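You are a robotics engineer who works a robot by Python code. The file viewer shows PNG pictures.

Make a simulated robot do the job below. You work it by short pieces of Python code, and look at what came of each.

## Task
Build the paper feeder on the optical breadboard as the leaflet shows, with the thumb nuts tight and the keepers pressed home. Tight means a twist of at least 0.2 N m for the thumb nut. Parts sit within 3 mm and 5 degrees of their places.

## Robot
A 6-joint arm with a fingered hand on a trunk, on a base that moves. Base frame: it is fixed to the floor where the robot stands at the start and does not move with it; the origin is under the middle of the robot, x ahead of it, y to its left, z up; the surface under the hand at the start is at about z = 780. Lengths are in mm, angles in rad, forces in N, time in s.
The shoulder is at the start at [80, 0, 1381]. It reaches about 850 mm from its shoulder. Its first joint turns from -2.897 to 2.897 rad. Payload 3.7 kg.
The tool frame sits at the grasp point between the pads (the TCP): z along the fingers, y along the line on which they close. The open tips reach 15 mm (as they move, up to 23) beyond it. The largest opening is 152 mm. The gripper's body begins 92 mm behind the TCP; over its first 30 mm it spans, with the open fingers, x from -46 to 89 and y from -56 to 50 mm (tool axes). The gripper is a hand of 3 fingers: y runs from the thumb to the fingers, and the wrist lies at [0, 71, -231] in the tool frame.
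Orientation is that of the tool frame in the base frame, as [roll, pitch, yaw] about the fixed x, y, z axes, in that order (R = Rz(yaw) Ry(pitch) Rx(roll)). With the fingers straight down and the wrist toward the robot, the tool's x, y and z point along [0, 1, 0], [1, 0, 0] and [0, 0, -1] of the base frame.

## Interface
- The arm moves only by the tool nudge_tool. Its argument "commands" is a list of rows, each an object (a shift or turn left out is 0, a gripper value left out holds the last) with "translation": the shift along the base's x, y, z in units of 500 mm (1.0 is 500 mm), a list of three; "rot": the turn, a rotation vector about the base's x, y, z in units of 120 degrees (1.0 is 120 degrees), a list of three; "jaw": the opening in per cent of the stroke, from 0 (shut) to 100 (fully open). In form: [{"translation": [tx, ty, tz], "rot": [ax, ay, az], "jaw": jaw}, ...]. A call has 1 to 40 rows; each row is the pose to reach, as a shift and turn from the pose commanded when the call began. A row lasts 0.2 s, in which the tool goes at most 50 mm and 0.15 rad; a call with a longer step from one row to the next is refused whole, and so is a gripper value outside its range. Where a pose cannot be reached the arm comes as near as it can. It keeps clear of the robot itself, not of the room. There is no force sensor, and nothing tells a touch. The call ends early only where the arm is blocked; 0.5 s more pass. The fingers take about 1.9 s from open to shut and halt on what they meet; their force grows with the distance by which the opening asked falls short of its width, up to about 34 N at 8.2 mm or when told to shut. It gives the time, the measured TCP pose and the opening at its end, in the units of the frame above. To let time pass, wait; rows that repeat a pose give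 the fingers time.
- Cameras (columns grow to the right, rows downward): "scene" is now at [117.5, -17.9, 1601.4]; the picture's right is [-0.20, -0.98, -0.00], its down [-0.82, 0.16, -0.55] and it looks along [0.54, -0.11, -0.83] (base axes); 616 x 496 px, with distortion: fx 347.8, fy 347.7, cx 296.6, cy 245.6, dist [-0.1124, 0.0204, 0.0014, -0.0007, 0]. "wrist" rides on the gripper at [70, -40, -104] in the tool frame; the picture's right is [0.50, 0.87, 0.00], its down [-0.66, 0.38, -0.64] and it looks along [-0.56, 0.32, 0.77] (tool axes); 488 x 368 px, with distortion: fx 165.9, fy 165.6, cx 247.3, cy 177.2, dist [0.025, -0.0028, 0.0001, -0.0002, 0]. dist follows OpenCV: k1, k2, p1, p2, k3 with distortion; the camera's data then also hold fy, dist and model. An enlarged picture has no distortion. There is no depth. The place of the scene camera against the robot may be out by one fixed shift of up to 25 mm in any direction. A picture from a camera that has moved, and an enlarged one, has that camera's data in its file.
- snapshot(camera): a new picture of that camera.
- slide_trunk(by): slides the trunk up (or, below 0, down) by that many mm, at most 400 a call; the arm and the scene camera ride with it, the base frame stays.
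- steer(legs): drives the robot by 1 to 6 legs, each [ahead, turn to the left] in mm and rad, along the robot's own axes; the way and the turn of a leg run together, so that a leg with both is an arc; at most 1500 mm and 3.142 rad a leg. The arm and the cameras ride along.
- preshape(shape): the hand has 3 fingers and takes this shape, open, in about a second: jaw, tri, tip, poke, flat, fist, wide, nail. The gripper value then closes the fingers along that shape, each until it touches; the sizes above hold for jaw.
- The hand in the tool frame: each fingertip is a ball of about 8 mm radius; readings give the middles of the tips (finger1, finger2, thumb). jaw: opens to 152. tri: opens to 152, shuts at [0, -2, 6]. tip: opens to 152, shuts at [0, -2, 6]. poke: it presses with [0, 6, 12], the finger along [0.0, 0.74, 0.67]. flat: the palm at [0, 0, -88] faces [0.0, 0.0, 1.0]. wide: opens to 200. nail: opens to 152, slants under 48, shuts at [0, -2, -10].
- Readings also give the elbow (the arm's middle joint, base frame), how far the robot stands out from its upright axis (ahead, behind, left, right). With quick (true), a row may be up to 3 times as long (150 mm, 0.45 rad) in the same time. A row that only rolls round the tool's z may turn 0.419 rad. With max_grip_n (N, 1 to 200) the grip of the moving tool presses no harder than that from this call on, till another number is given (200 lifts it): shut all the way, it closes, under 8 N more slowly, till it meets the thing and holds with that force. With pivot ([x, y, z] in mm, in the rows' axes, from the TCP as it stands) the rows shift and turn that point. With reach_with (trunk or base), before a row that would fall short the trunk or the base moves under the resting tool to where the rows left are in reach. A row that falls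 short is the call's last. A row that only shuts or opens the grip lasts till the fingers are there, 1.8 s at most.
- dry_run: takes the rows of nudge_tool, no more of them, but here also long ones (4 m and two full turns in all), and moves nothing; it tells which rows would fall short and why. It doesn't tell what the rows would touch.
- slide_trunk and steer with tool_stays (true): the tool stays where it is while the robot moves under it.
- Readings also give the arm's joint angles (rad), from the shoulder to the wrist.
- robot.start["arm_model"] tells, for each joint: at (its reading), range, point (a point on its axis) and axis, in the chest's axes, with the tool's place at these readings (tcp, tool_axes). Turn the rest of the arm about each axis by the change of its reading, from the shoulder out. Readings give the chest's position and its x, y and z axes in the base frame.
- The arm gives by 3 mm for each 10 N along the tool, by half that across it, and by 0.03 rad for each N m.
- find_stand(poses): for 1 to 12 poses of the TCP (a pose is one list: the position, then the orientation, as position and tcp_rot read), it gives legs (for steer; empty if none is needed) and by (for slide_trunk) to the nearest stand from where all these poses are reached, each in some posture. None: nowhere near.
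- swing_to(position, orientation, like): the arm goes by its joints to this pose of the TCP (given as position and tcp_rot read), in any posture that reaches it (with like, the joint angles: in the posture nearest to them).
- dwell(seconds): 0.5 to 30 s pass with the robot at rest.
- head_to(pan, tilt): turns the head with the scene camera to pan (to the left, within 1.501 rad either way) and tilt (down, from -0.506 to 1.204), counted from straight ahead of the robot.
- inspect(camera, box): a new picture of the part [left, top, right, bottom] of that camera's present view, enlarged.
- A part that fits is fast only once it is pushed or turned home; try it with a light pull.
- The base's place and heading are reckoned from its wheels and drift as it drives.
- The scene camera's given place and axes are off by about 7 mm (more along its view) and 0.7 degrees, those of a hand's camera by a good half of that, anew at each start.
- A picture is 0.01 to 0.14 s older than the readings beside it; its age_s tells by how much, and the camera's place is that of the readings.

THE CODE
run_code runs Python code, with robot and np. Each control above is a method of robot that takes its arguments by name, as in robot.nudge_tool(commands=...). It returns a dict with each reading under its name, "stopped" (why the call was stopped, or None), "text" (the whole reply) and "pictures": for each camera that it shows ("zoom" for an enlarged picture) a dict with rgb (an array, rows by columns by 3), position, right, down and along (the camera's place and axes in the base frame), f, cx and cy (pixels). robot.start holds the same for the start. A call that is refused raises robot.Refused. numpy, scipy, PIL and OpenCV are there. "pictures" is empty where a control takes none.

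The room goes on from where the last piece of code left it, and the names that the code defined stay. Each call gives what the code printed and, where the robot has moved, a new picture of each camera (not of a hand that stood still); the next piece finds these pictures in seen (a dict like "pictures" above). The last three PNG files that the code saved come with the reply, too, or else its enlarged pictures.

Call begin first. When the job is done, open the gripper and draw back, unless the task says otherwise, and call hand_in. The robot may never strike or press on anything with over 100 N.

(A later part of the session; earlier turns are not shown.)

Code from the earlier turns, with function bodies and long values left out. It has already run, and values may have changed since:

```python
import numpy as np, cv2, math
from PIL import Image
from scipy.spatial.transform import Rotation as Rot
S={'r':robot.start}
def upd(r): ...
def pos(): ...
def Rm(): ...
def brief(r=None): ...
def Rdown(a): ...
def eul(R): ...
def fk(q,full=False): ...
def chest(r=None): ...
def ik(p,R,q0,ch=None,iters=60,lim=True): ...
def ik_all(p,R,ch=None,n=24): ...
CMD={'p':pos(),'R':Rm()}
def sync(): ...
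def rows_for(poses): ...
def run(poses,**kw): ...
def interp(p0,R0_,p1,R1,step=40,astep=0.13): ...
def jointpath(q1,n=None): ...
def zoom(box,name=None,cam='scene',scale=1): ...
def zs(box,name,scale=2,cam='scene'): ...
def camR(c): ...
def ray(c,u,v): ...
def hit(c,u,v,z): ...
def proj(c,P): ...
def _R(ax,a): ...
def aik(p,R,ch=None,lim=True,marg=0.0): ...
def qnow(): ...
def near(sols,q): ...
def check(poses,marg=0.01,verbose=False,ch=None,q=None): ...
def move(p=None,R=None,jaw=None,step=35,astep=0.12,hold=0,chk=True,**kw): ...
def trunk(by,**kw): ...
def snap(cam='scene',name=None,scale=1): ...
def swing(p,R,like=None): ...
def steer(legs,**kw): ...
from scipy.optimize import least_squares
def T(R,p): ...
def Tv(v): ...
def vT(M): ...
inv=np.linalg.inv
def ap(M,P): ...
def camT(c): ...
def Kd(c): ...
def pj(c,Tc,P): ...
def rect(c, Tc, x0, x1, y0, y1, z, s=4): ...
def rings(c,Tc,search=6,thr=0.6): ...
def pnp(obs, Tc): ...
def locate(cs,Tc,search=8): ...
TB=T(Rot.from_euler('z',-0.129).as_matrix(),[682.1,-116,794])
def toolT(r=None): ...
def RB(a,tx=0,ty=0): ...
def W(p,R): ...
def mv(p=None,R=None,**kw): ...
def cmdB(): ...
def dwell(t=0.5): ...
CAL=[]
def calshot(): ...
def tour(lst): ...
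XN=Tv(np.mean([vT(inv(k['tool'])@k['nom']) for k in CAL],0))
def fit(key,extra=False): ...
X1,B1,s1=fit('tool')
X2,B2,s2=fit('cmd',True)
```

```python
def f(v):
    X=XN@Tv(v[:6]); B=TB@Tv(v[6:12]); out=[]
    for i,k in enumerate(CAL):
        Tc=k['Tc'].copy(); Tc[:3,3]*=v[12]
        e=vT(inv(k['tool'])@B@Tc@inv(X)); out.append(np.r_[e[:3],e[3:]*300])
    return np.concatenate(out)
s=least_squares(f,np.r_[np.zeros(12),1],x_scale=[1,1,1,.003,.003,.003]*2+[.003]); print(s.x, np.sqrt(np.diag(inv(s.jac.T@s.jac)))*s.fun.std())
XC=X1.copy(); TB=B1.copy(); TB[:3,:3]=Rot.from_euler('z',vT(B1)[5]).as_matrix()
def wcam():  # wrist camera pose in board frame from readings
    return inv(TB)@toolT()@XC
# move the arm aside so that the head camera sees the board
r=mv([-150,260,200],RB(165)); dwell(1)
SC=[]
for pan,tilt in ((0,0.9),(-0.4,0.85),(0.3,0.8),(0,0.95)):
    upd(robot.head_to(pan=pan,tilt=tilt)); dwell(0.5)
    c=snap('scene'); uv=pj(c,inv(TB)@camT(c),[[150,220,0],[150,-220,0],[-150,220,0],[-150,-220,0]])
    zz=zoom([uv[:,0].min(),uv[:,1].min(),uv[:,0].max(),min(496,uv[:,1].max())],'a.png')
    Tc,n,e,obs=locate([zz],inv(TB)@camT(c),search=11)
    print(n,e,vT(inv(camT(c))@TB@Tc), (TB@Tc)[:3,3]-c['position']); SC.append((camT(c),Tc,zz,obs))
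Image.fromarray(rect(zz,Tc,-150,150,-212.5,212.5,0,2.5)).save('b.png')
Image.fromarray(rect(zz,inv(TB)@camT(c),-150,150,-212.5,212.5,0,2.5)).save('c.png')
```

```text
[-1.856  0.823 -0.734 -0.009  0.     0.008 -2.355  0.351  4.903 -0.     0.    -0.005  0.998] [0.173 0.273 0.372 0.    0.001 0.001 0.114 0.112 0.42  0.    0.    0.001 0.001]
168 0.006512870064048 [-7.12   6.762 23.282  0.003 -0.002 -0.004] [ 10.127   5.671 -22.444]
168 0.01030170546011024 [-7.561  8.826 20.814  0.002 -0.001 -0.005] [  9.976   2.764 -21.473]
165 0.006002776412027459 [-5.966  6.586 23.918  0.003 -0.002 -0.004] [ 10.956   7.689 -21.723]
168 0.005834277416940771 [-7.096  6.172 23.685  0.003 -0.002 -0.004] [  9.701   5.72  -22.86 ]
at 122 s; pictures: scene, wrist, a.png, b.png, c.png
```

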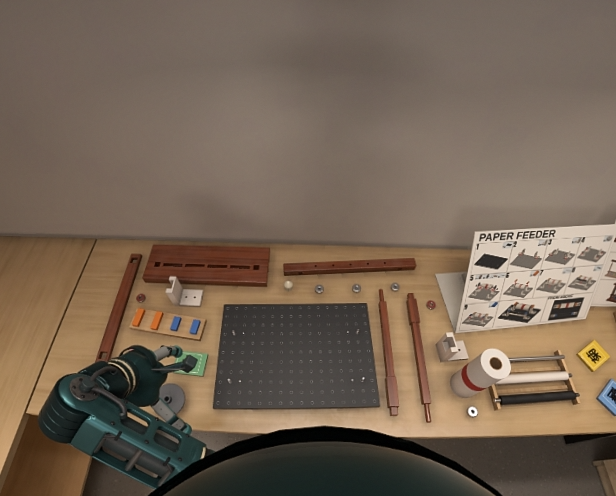

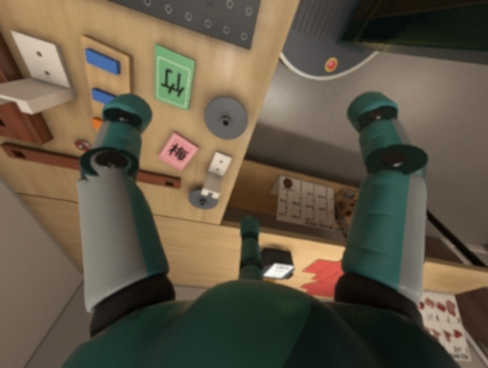

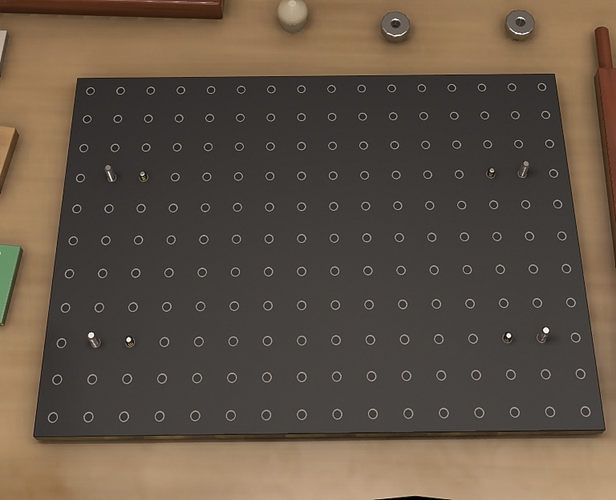

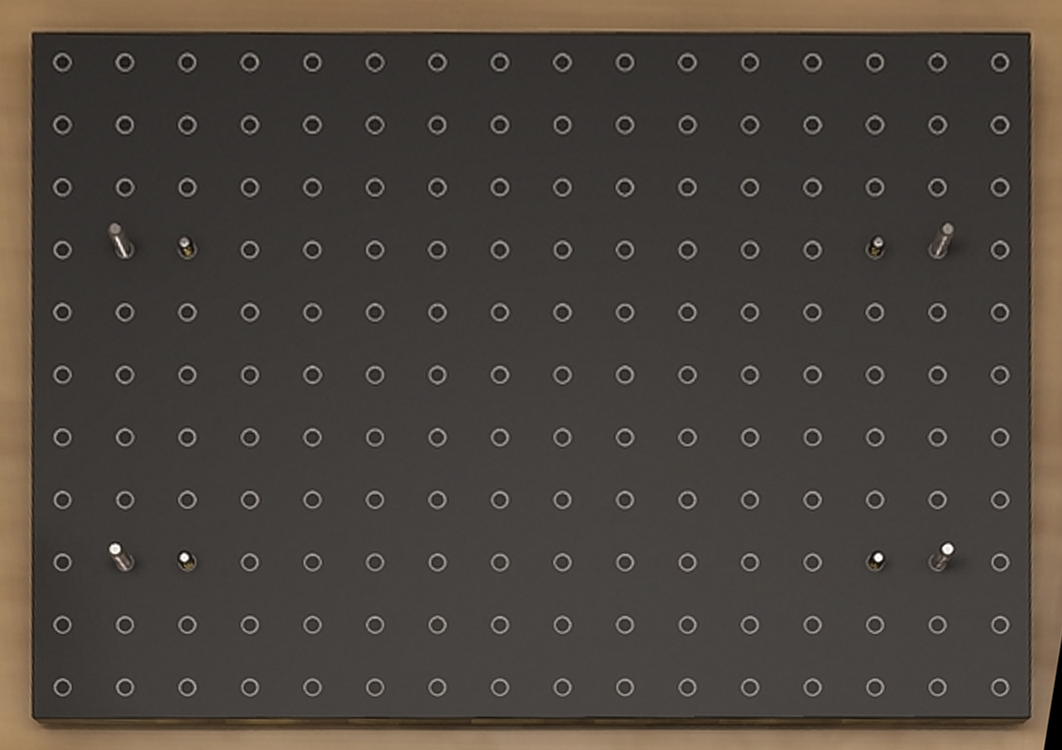

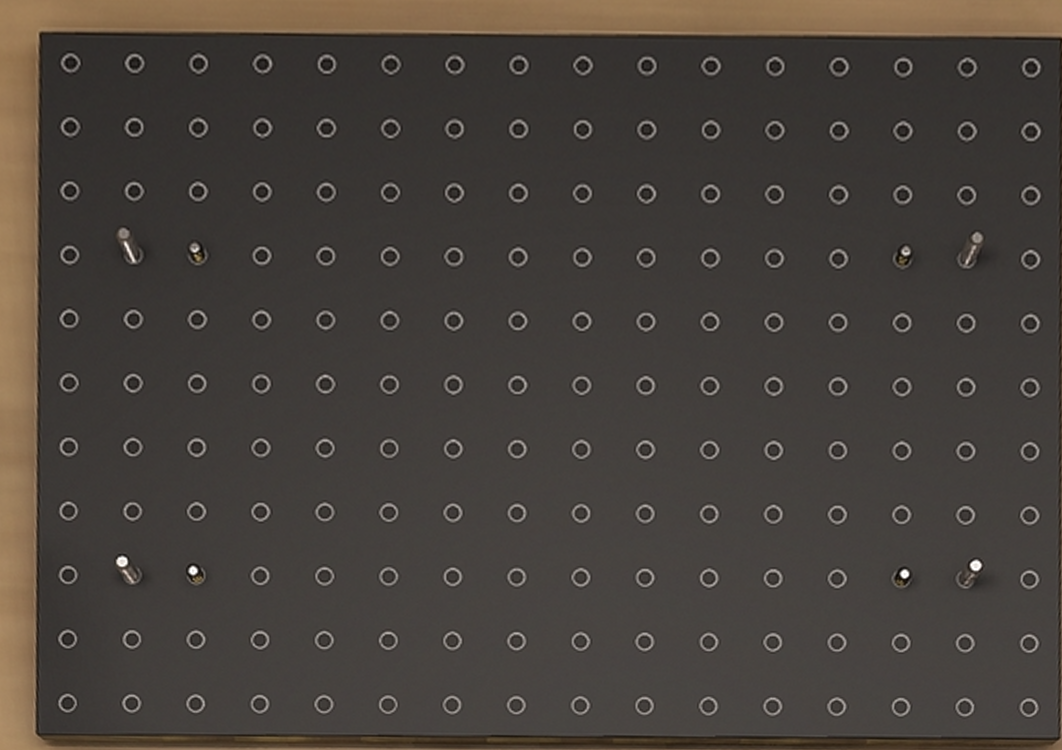

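```python
SSH=np.array([10.2,5.5,-22.1]); SROT=np.array([0.0028,-0.0018,-0.0042]); HD0=S['r']['robot x, y, heading'][2]
def scam(c):
    M=camT(c).copy(); dh=S['r']['robot x, y, heading'][2]-HD0
    M[:3,3]+=Rot.from_euler('z',dh).as_matrix()@SSH; M[:3,:3]=M[:3,:3]@Rot.from_rotvec(SROT).as_matrix()
    return inv(TB)@M
def head(pan,tilt):
    upd(robot.head_to(pan=float(pan),tilt=float(tilt))); dwell(0.5)
def boxfor(c,Tc,P,rad):
    P=np.array(P,float); u=pj(c,Tc,P)[0]; d=np.linalg.norm(P-Tc[:3,3])
    pts=P+rad*np.array([[1,0,0],[-1,0,0],[0,1,0],[0,-1,0]])@Tc[:3,:3].T
    uv=pj(c,Tc,pts); H,Wd=c['rgb'].shape[:2]
    hw=np.abs(uv-u).max(0); 
    b=[max(0,u[0]-hw[0]),max(0,u[1]-hw[1]*0.8),min(Wd,u[0]+hw[0]),min(H,u[1]+hw[1]*0.8)]
    return [int(round(x)) for x in b]
def board_zoom(c,Tc):
    uv=pj(c,Tc,[[150,220,0],[150,-220,0],[-150,220,0],[-150,-220,0]]); H,Wd=c['rgb'].shape[:2]
    b=[max(0,uv[:,0].min()),max(0,uv[:,1].min()),min(Wd,uv[:,0].max()),min(H,uv[:,1].max())]
    if b[2]-b[0]<30 or b[3]-b[1]<30: return None
    return zoom(b)
def sview(search=6):
    c=snap('scene'); Tc=scam(c); zz=board_zoom(c,Tc)
    if zz is not None:
        T2,n,e,obs=locate([zz],Tc,search)
        if T2 is not None and n>25: return c,T2,n
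    return c,Tc,0
VIEWS={}
def look(c,Tc,P,rad,name=None,cam='scene',scale=2,key=None):
    z=zoom(boxfor(c,Tc,P,rad),name,cam,scale); z=dict(z); z['T']=Tc.copy()
    if key: VIEWS[key]=z
    return z
def hitB(z,u,v,h,sc=1):
    u=(u+0.5)/sc-0.5; v=(v+0.5)/sc-0.5
    K,d=Kd(z); xy=cv2.undistortPointsIter(np.array([[[u,v]]],float),K,d,None,None,(3,50,1e-9))[0,0]
    w=z['T'][:3,:3]@np.r_[xy,1]; o=z['T'][:3,3]; return o+w*(h-o[2])/w[2]
head(-0.5,0.85)
c,Tc,n=sview(); print(n,vT(Tc))
look(c,Tc,[-20,-420,30],110,'a.png',key='s1_roll')
look(c,Tc,[-70,-600,0],150,'b.png',key='s1_rack')
look(c,Tc,[160,-250,0],170,'c.png',key='s1_nuts')
```

```text
166 [-298.759  -49.271  888.847   -1.338    2.282   -0.866]
at 124 s; pictures: scene, wrist, a.png, b.png, c.png
```

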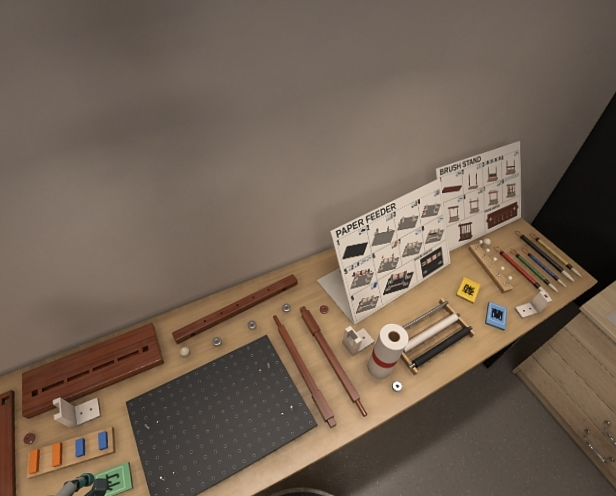

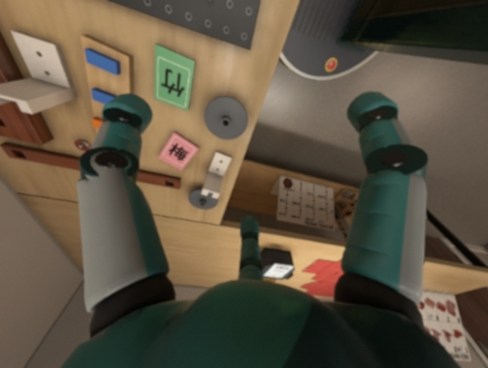

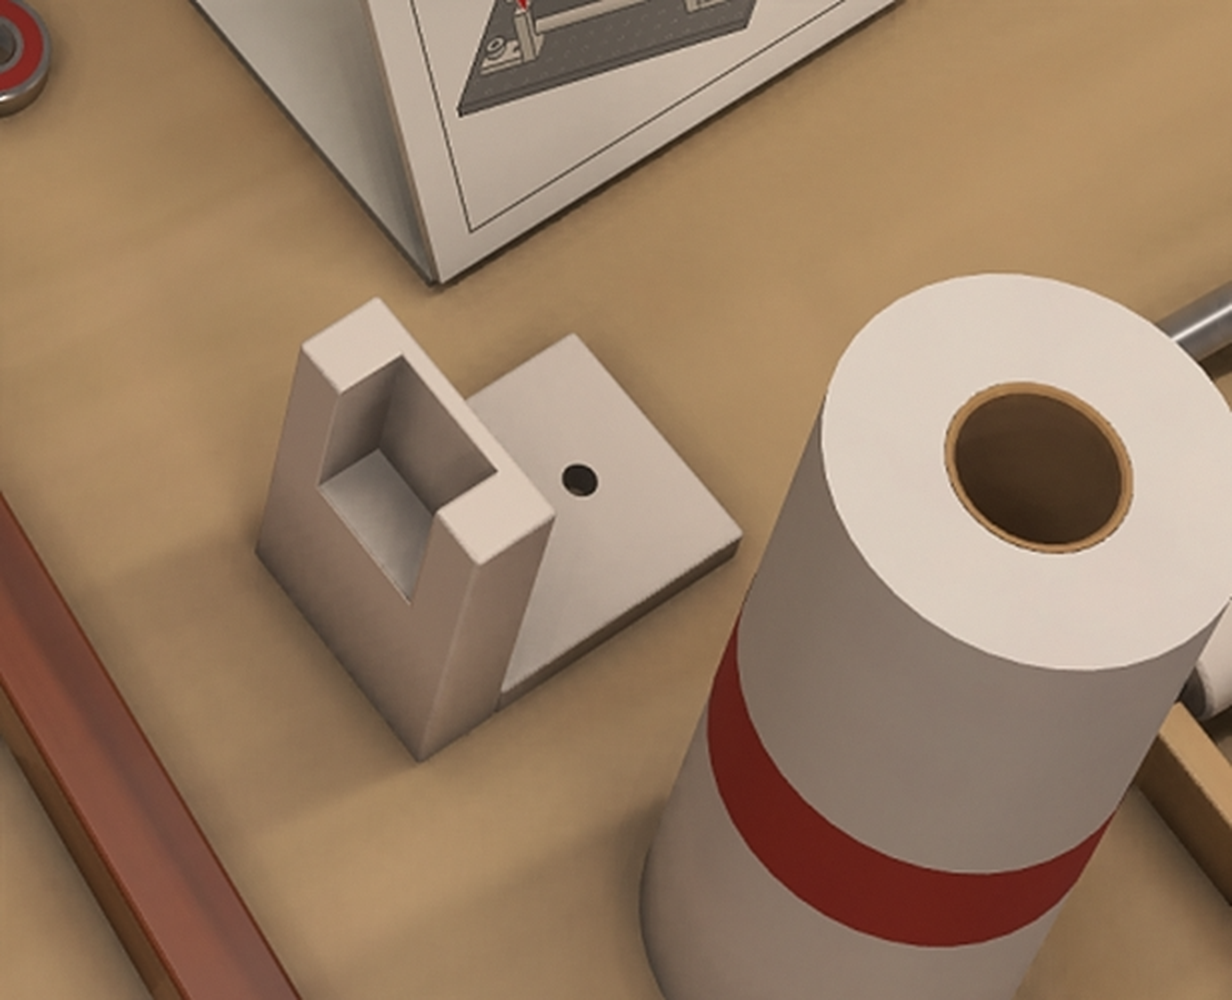

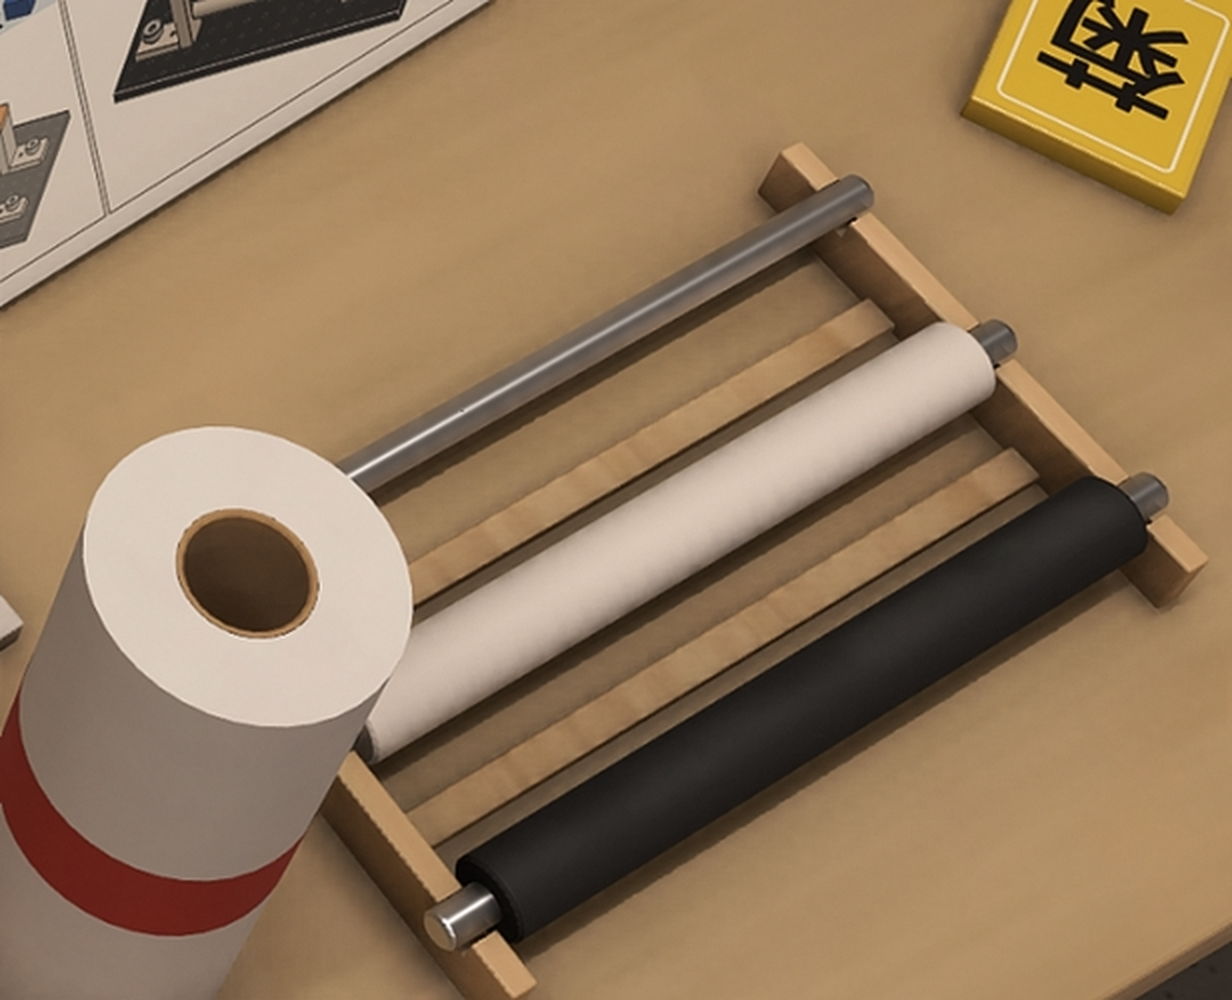

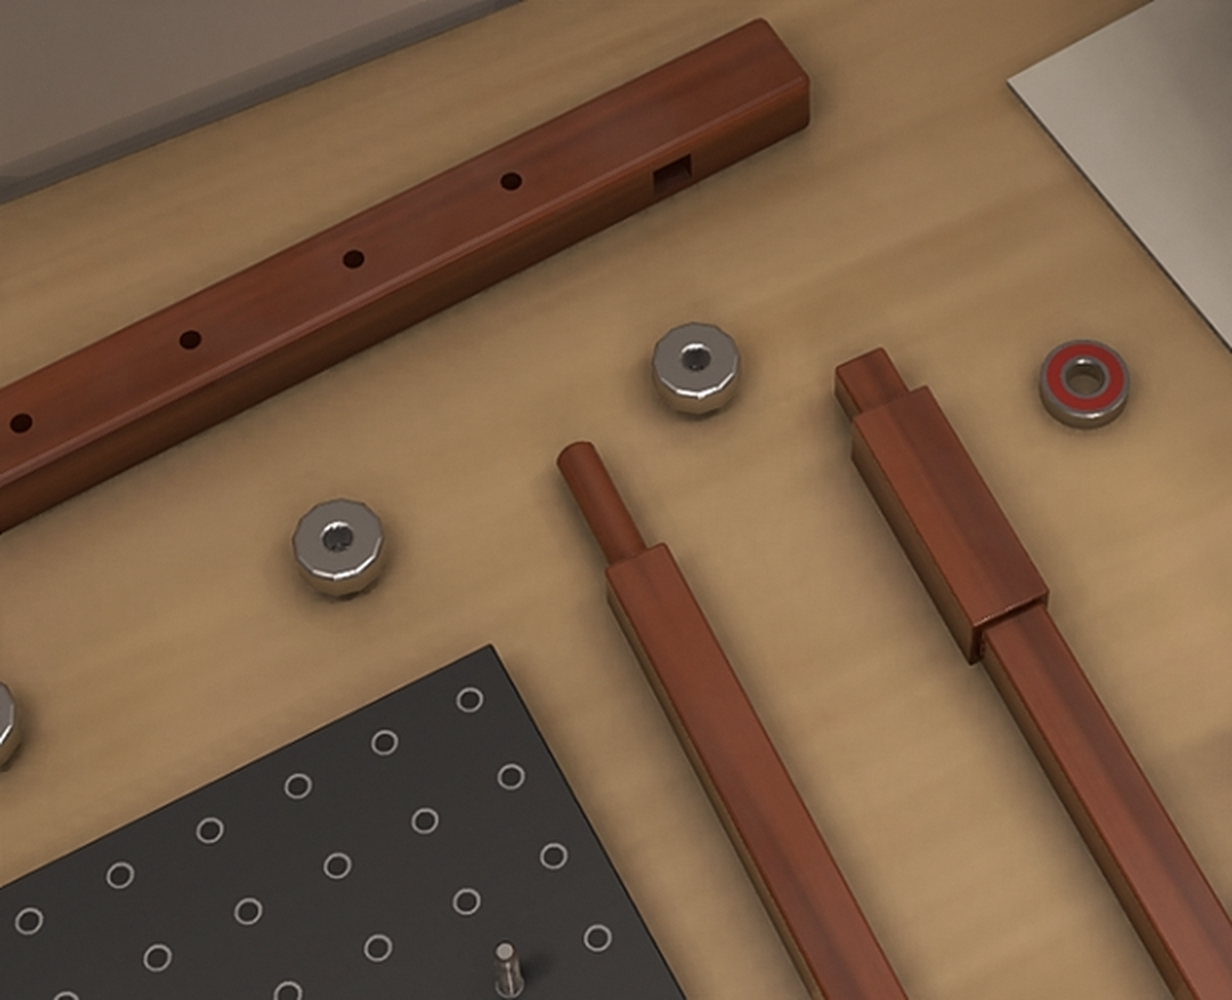

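```python
r=mv([-60,0,200],RB(120)); r=mv([-170,-230,200],RB(70))
head(0.45,0.85)
c,Tc,n=sview(); print(n,vT(Tc))
look(c,Tc,[150,340,20],110,'a.png',key='s2_tall')
look(c,Tc,[-115,430,10],150,'b.png',key='s2_short')
look(c,Tc,[85,340,0],115,'c.png',key='s2_keep')
```

```text
166 [-294.976   48.45   888.291   -2.096    1.331   -0.506]
at 130 s; pictures: scene, wrist, a.png, b.png, c.png
```

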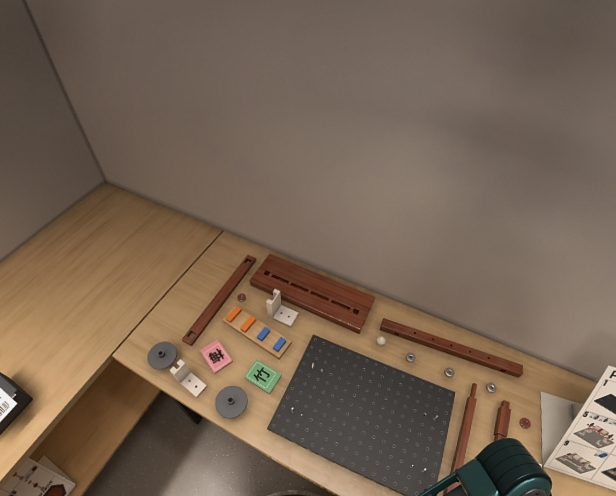

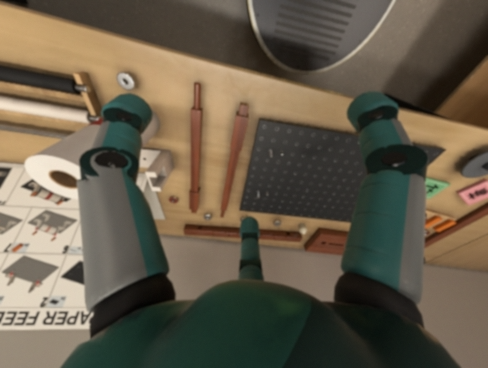

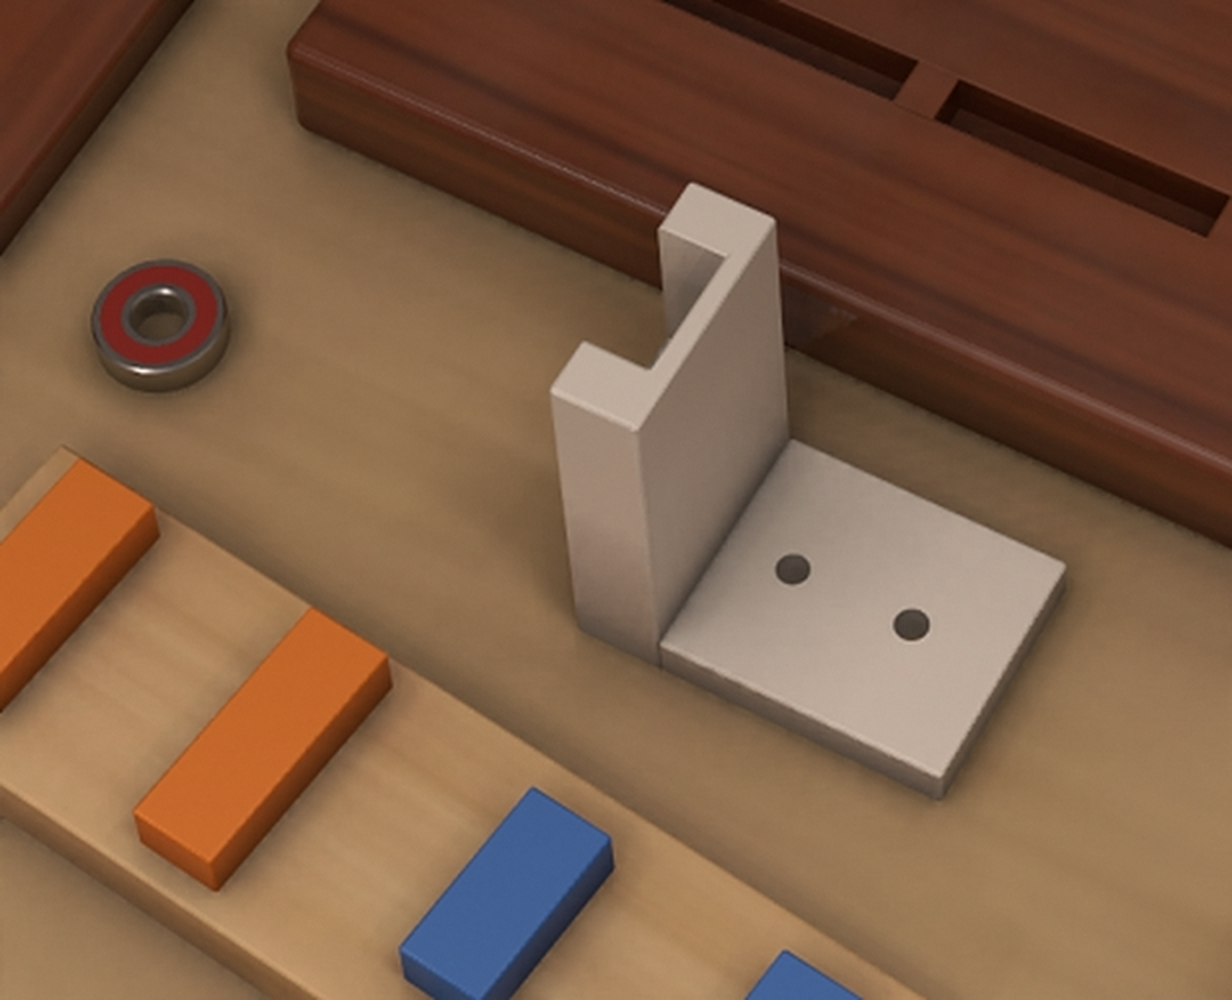

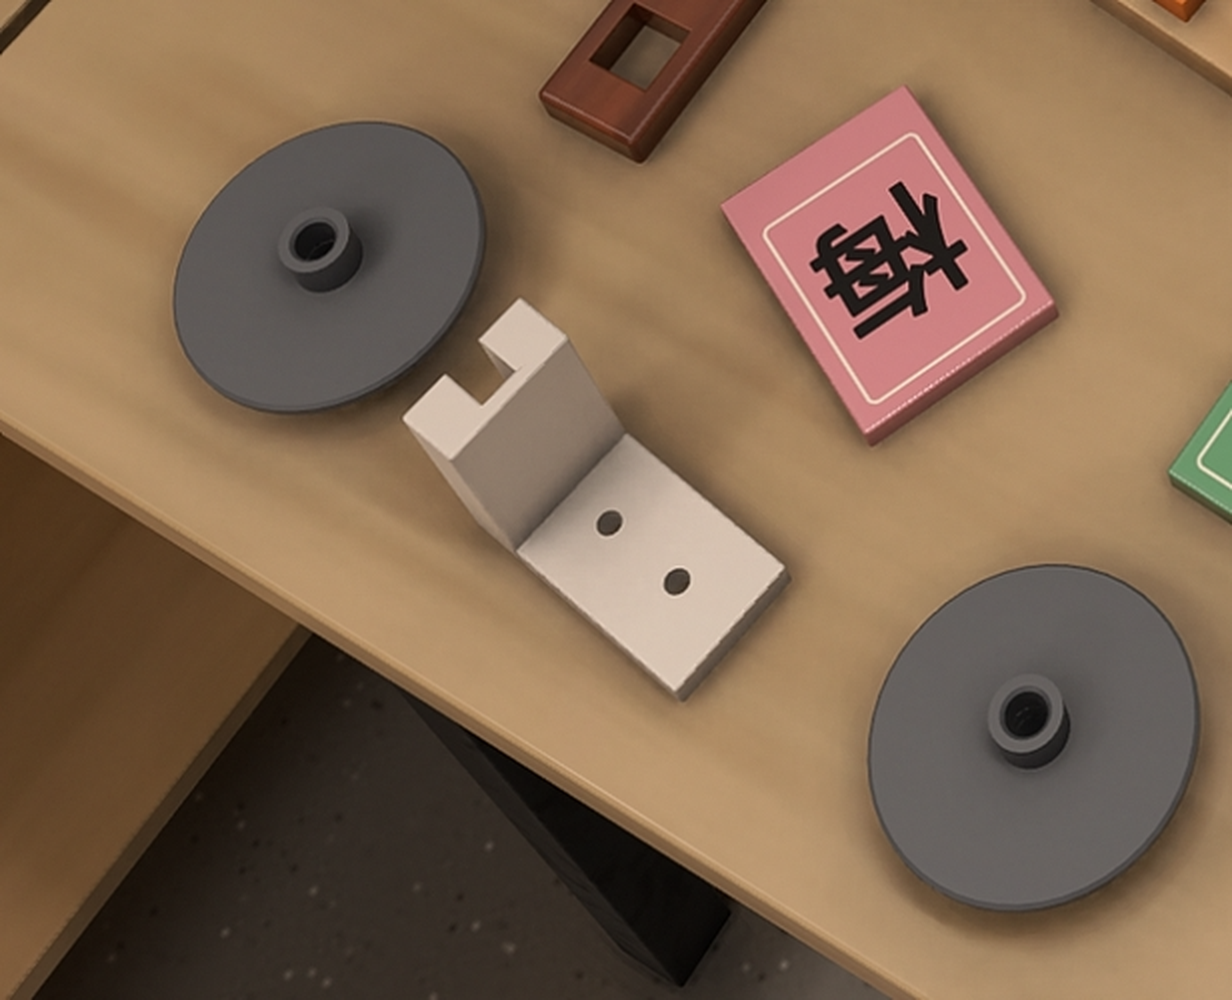

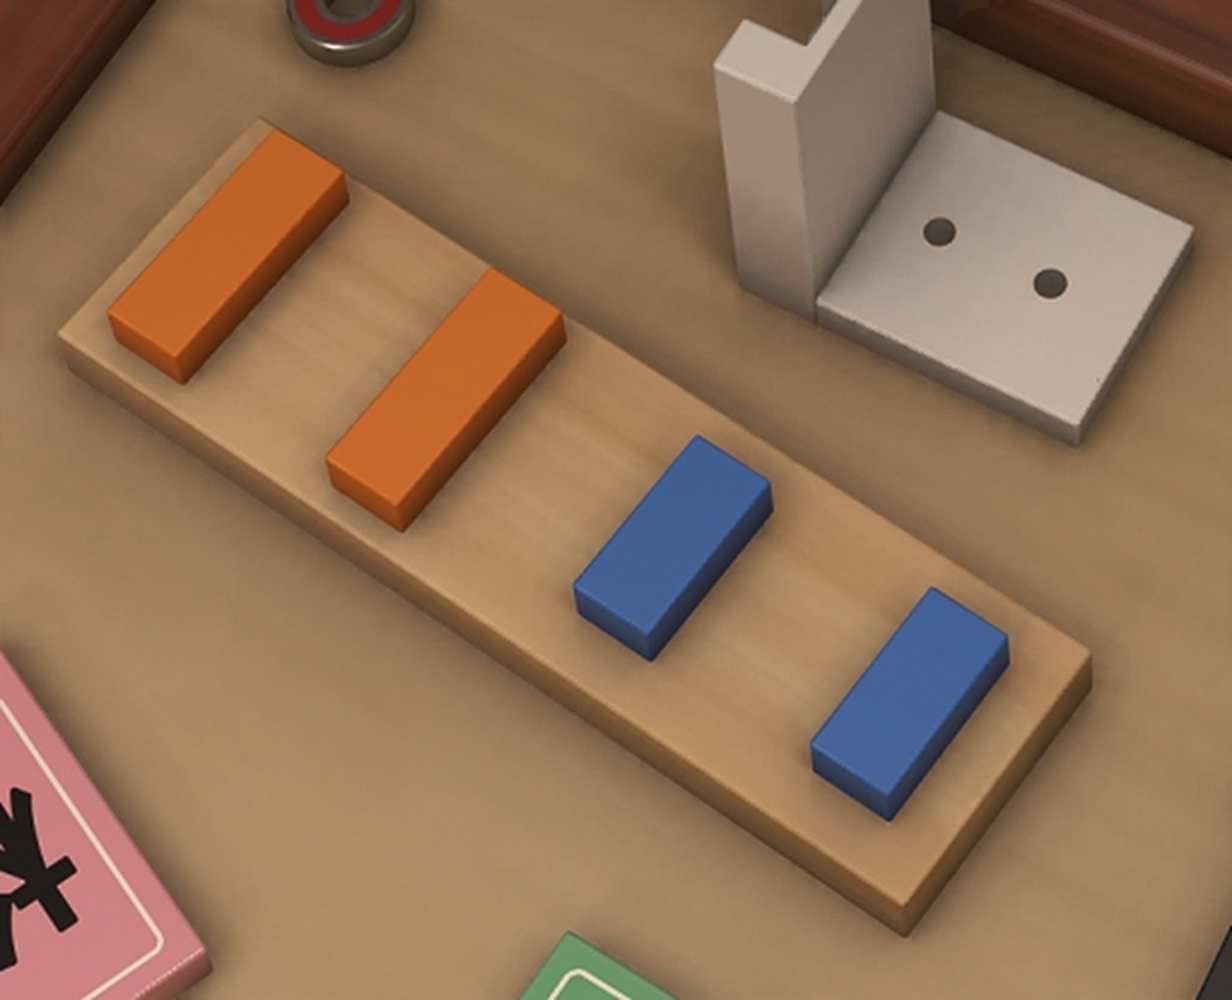

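```python
from scipy.ndimage import map_coordinates, gaussian_filter
def occl(P,o,solids):
    # P Nx3, o camera (part frame). solids: ('b',lo,hi) or ('c',r,z0,z1[,rin]) or ('T',M,solid)
    hid=np.zeros(len(P),bool); D=o-P; L=np.linalg.norm(D,axis=1); D=D/L[:,None]
    for s in solids:
        if s[0]=='T':
            Mi=inv(s[1]); hid|=occl(ap(Mi,P),ap(Mi,o),[s[2]]); continue
        with np.errstate(divide='ignore',invalid='ignore'):
            if s[0]=='b':
                lo=np.array(s[1])+0.05; hi=np.array(s[2])-0.05
                t1=(lo-P)/D; t2=(hi-P)/D
                tn=np.minimum(t1,t2).max(1); tf=np.maximum(t1,t2).min(1)
            else:
                r=s[1]-0.08; a=D[:,0]**2+D[:,1]**2; b=P[:,0]*D[:,0]+P[:,1]*D[:,1]; cc=P[:,0]**2+P[:,1]**2-r*r
                disc=b*b-a*cc; sq=np.sqrt(np.maximum(disc,0)); tn=(-b-sq)/a; tf=(-b+sq)/a; tf[disc<=0]=-1e9
                t1=(s[2]+0.05-P[:,2])/D[:,2]; t2=(s[3]-0.05-P[:,2])/D[:,2]
                tn=np.maximum(tn,np.minimum(t1,t2)); tf=np.minimum(tf,np.maximum(t1,t2))
            hid|=(tf>np.maximum(tn,0)+0.02)&(tn<L)
    return hid
def seg(a,b,n=12,m=0.08):
    a=np.array(a,float); b=np.array(b,float); t=np.linspace(m,1-m,n)[:,None]
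    return a+(b-a)*t, np.tile((b-a)/np.linalg.norm(b-a),(n,1))
def poly(pts,n=12,closed=True):
    return [seg(pts[i],pts[(i+1)%len(pts)],n) for i in range(len(pts)-(0 if closed else 1))]
def circ(cx,cy,z,r,n=32):
    a=np.arange(n)*2*np.pi/n
    return np.c_[cx+r*np.cos(a),cy+r*np.sin(a),np.full(n,z)],np.c_[-np.sin(a),np.cos(a),np.zeros(n)]
def sil(o,r,z0,z1,n=12):
    d=np.hypot(o[0],o[1]); a0=np.arctan2(o[1],o[0]); da=np.arccos(min(1,r/d))
    return [seg([r*np.cos(a),r*np.sin(a),z0],[r*np.cos(a),r*np.sin(a),z1],n) for a in (a0+da,a0-da)]
def boxe(lo,hi,n=10):
    (x0,y0,z0),(x1,y1,z1)=lo,hi; q=[(x0,y0),(x1,y0),(x1,y1),(x0,y1)]
    return poly([(x,y,z1) for x,y in q],n)+poly([(x,y,z0) for x,y in q],n)+[seg((x,y,z0),(x,y,z1),max(3,n//2)) for x,y in q]
def poseof(p):
    return p.get('M',np.eye(4))@T(Rot.from_euler('xyz',[p.get('rx',0),p.get('ry',0),p.get('yaw',0)],degrees=True).as_matrix(),[p['x'],p['y'],p['z']])
def m_bracket(p,o):
    w=p['W']/2; u0,u1,u2,t,H,sw,sd,sh=-p['a'],p['u1'],p['u2'],p['t'],p['H'],p['sw']/2,p['u2']-p['sd'],p['H']-p['sh']
    E=poly([(u2,w,H),(u1,w,H),(u1,-w,H),(u2,-w,H),(u2,-sw,H),(sd,-sw,H),(sd,sw,H),(u2,sw,H)],10)
    E+=poly([(u1,w,t),(u0,w,t),(u0,-w,t),(u1,-w,t)],14)
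    E+=poly([(u2,w,0),(u0,w,0),(u0,-w,0),(u2,-w,0)],14)
    for s in(1,-1): E+=[seg((u2,s*w,0),(u2,s*w,H),16),seg((u1,s*w,t),(u1,s*w,H),16),seg((u0,s*w,0),(u0,s*w,t),3),seg((u2,s*sw,sh),(u2,s*sw,H),8)]
    E+=[seg((u2,sw,sh),(u2,-sw,sh),8),circ(0,0,t,p['r0'],20),circ(p.get('hp',25),0,t,p['r1'],20)]
    So=[('b',(u0,-w,0),(u1+1,w,t)),('b',(u1,-w,0),(u2,w,sh)),('b',(u1,-w,0),(sd,w,H)),('b',(u1,-w,0),(u2,-sw,H)),('b',(u1,sw,0),(u2,w,H))]
    return E,So
def edges(model,p,v,vis=True):
    M=poseof(p); o=ap(inv(M),v['T'][:3,3]); E,So=model(p,o)
    P=np.vstack([e[0] for e in E]); D=np.vstack([e[1] for e in E])
    uv=pj(v,v['T'],ap(M,P))
    if not vis: return uv
    ok=~occl(P,o,So); uv2=pj(v,v['T'],ap(M,P+D*0.1)); t=uv2-uv; t/=np.linalg.norm(t,axis=1)[:,None]+1e-9
    H,Wd=v['rgb'].shape[:2]; ok&=(uv[:,0]>3)&(uv[:,0]<Wd-4)&(uv[:,1]>3)&(uv[:,1]<H-4)
    return uv,np.c_[-t[:,1],t[:,0]],ok
def handmask(rgb):
    a=cv2.GaussianBlur(rgb,(0,0),1.5).astype(int); m=((a[...,1]-a[...,0])>10)&((a[...,2]-a[...,0])>2)&((a[...,1]-a[...,2])>-8)
    return cv2.dilate(m.astype(np.uint8),np.ones((9,9),np.uint8))>0
def efit(model,p,free,views,ranges=(12,6,3,2),gmin=2.5,prior=None,verbose=True,mask=True):
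    p=dict(p); ims=[gaussian_filter(v['rgb'].astype(np.float32),(0.8,0.8,0)) for v in views]
    ms=[handmask(v['rgb']) if mask else None for v in views]; p00=dict(p)
    for rg in ranges:
        data=[]
        for v,im,mk in zip(views,ims,ms):
            uv,nn,ok=edges(model,p,v); idx=np.where(ok)[0]
            ts=np.arange(-rg-1,rg+1.01,0.5); pts=uv[idx,None,:]+ts[None,:,None]*nn[idx,None,:]; tt=np.c_[nn[idx,1],-nn[idx,0]][:,None,:]
            prof=np.stack([sum(map_coordinates(im[...,k],[(pts+s*tt)[...,1],(pts+s*tt)[...,0]],order=1,mode='nearest') for s in(-1.2,0,1.2))/3 for k in range(3)],-1)
            g=np.linalg.norm(prof[:,2:]-prof[:,:-2],axis=2); t2=ts[1:-1]
            loc=np.zeros_like(g,bool); loc[:,1:-1]=(g[:,1:-1]>=g[:,:-2])&(g[:,1:-1]>=g[:,2:])
            sc=np.where(loc,np.sqrt(g)*np.exp(-0.5*(t2/(0.9*rg))**2),0); j=np.clip(sc.argmax(1),1,len(t2)-2); ar=np.arange(len(idx))
            a,b,c_=g[ar,j-1],g[ar,j],g[ar,j+1]; dt=0.5*0.5*(a-c_)/np.minimum(a-2*b+c_,-1e-6)
            good=(b>gmin)&(sc.max(1)>0); tgt=uv[idx]+(t2[j]+np.clip(dt,-.5,.5))[:,None]*nn[idx]
            if mk is not None: good&=~mk[np.clip(uv[idx,1].astype(int),0,mk.shape[0]-1),np.clip(uv[idx,0].astype(int),0,mk.shape[1]-1)]
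            data.append((idx[good],tgt[good],nn[idx][good],np.clip(b[good]/15,0.3,1)))
        def f(x):
            q=dict(p); q.update(zip(free,x))
            r=[((edges(model,q,v,False)[d[0]]-d[1])*d[2]).sum(1)*d[3] for v,d in zip(views,data)]
            r.append(np.array([(q[k]-p00[k])/(prior or {}).get(k,30.)*0.3 for k in free]))
            return np.concatenate(r)
        s=least_squares(f,[p[k] for k in free],loss='cauchy',f_scale=max(0.4,rg/5),diff_step=None,max_nfev=25)
        p.update(zip(free,map(float,s.x)))
    if verbose:
        try: sd=np.sqrt(np.diag(inv(s.jac.T@s.jac)))*0.5
        except Exception: sd=np.zeros(len(free))
        print('fit n',[len(d[0]) for d in data],'med',round(float(np.median(np.abs(s.fun))),2),' '.join('%s=%.2f(%.2f)'%(k,p[k],e) for k,e in zip(free,sd)))
    return p
def overlay(v,items,name=None,scale=2,pts=None):
    im=cv2.resize(v['rgb'],None,fx=scale,fy=scale,interpolation=cv2.INTER_CUBIC).copy()
    cols=[(0,255,0),(255,255,0),(0,255,255),(255,0,255)]
    for i,(model,p) in enumerate(items):
        uv,nn,ok=edges(model,p,v)
        for u in uv[ok]: cv2.circle(im,(int(round(((u[0]+.5)*scale-.5)*16)),int(round(((u[1]+.5)*scale-.5)*16))),int(1.3*16),cols[i%4],-1,cv2.LINE_AA,4)
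    if pts is not None:
        for u in pj(v,v['T'],pts): cv2.drawMarker(im,(int(round((u[0]+.5)*scale-.5)),int(round((u[1]+.5)*scale-.5))),(255,0,0),cv2.MARKER_CROSS,12,1)
    if name: Image.fromarray(im).save(name)
    return im
def vheight(v,uvb,uvt,z0,sc=2):
    b=hitB(v,*uvb,z0,sc); s=least_squares(lambda h:(pj(v,v['T'],[b[0],b[1],h[0]])[0]+.5)*sc-.5-np.array(uvt),[z0+10]); return b,s.x[0]-z0
v=VIEWS['s2_tall']; ZT=-12.7
print(vheight(v,(662,665),(638,430),ZT),vheight(v,(941,798),(943,775),ZT),vheight(v,(578,628),(552,392),ZT))
for uv in ((911,625),(792,569),(943,775),(1066,567),(792,438),(660,645)): print(hitB(v,*uv,ZT+8,2))
v=VIEWS['s2_short']
print(vheight(v,(518,555),(452,460),ZT))
for uv in ((677,581),(609,523),(677,692),(785,568),(626,433),(518,549)): print(hitB(v,*uv,ZT+8,2))
v=VIEWS['s1_roll']; print(vheight(v,(420,762),(480,565),ZT),hitB(v,580,480,ZT+8,2),hitB(v,257,552,ZT,2))
```

```text
(array([138.413, 326.765, -12.7  ]), np.float64(80.70490212188129)) (array([135.907, 268.539, -12.7  ]), np.float64(8.478251194086829)) (array([138.625, 344.405, -12.7  ]), np.float64(80.56168309720707))
[161.294 286.808  -4.7  ]
[162.458 311.837  -4.7  ]
[136.345 268.246  -4.7  ]
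[184.375 266.191  -4.7  ]
[187.53 324.51  -4.7 ]
[138.054 326.539  -4.7  ]
(array([-137.383,  456.013,  -12.7  ]), np.float64(63.88798007594228))
[-126.899  411.913   -4.7  ]
[-122.388  436.389   -4.7  ]
[-148.977  395.721   -4.7  ]
[-112.605  389.058   -4.7  ]
[-101.632  446.595   -4.7  ]
[-137.57   453.339   -4.7  ]
(array([ -32.142, -377.46 ,  -12.7  ]), np.float64(80.51631870003223)) [  -4.006 -433.156   -4.7  ] [  16.506 -374.626  -12.7  ]
at 130 s; pictures: none, as the robot has not moved
```

```python
TALL=dict(W=48,a=19,u1=39,u2=56,t=8,H=80.6,sw=24,sd=12,sh=30,r0=3.3,r1=3.2)
SHORT=dict(W=37,a=19,u1=39,u2=56,t=8,H=64,sw=11,sd=12,sh=30,r0=3.3,r1=3.2)
shape=['W','a','u1','u2','t','H','sw','sd','r0','r1']
tl=dict(TALL,x=161.3,y=286.8,z=ZT,yaw=87.5)
tl=efit(m_bracket,tl,['x','y','yaw']+shape,[VIEWS['s2_tall'],VIEWS['s2_keep']])
overlay(VIEWS['s2_tall'],[(m_bracket,tl)],'a.png')
sl=dict(SHORT,x=-126.9,y=411.9,z=ZT,yaw=79.6)
sl=efit(m_bracket,sl,['x','y','yaw']+shape,[VIEWS['s2_short']])
overlay(VIEWS['s2_short'],[(m_bracket,sl)],'b.png')
tr=dict(tl,x=-4,y=-433.2,z=ZT,yaw=93.3)
tr=efit(m_bracket,tr,['x','y','yaw','sh','H','W','sw','sd','u1','u2','a'],[VIEWS['s1_roll']])
_=overlay(VIEWS['s1_roll'],[(m_bracket,tr)],'c.png')
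```

```text
fit n [276, 219] med 0.31 x=165.13(0.05) y=289.17(0.07) yaw=87.82(0.07) W=49.91(0.05) a=19.74(0.09) u1=39.24(0.08) u2=57.07(0.08) t=0.14(0.11) H=73.82(0.14) sw=26.62(0.14) sd=13.74(0.10) r0=3.28(0.07) r1=3.17(0.09)
fit n [276] med 0.11 x=-125.60(0.06) y=415.27(0.14) yaw=79.40(0.07) W=37.81(0.06) a=19.74(0.12) u1=39.03(0.12) u2=56.81(0.17) t=0.09(0.26) H=62.21(0.35) sw=10.71(0.11) sd=13.70(0.11) r0=3.27(0.08) r1=3.16(0.11)
fit n [256] med 0.15 x=-1.50(0.04) y=-436.48(0.09) yaw=93.38(0.09) sh=36.86(0.24) H=73.62(0.28) W=49.74(0.07) sw=26.75(0.21) sd=14.01(0.09) u1=40.45(0.15) u2=57.97(0.14) a=19.16(0.10)
at 130 s; pictures: a.png, b.png, c.png
```

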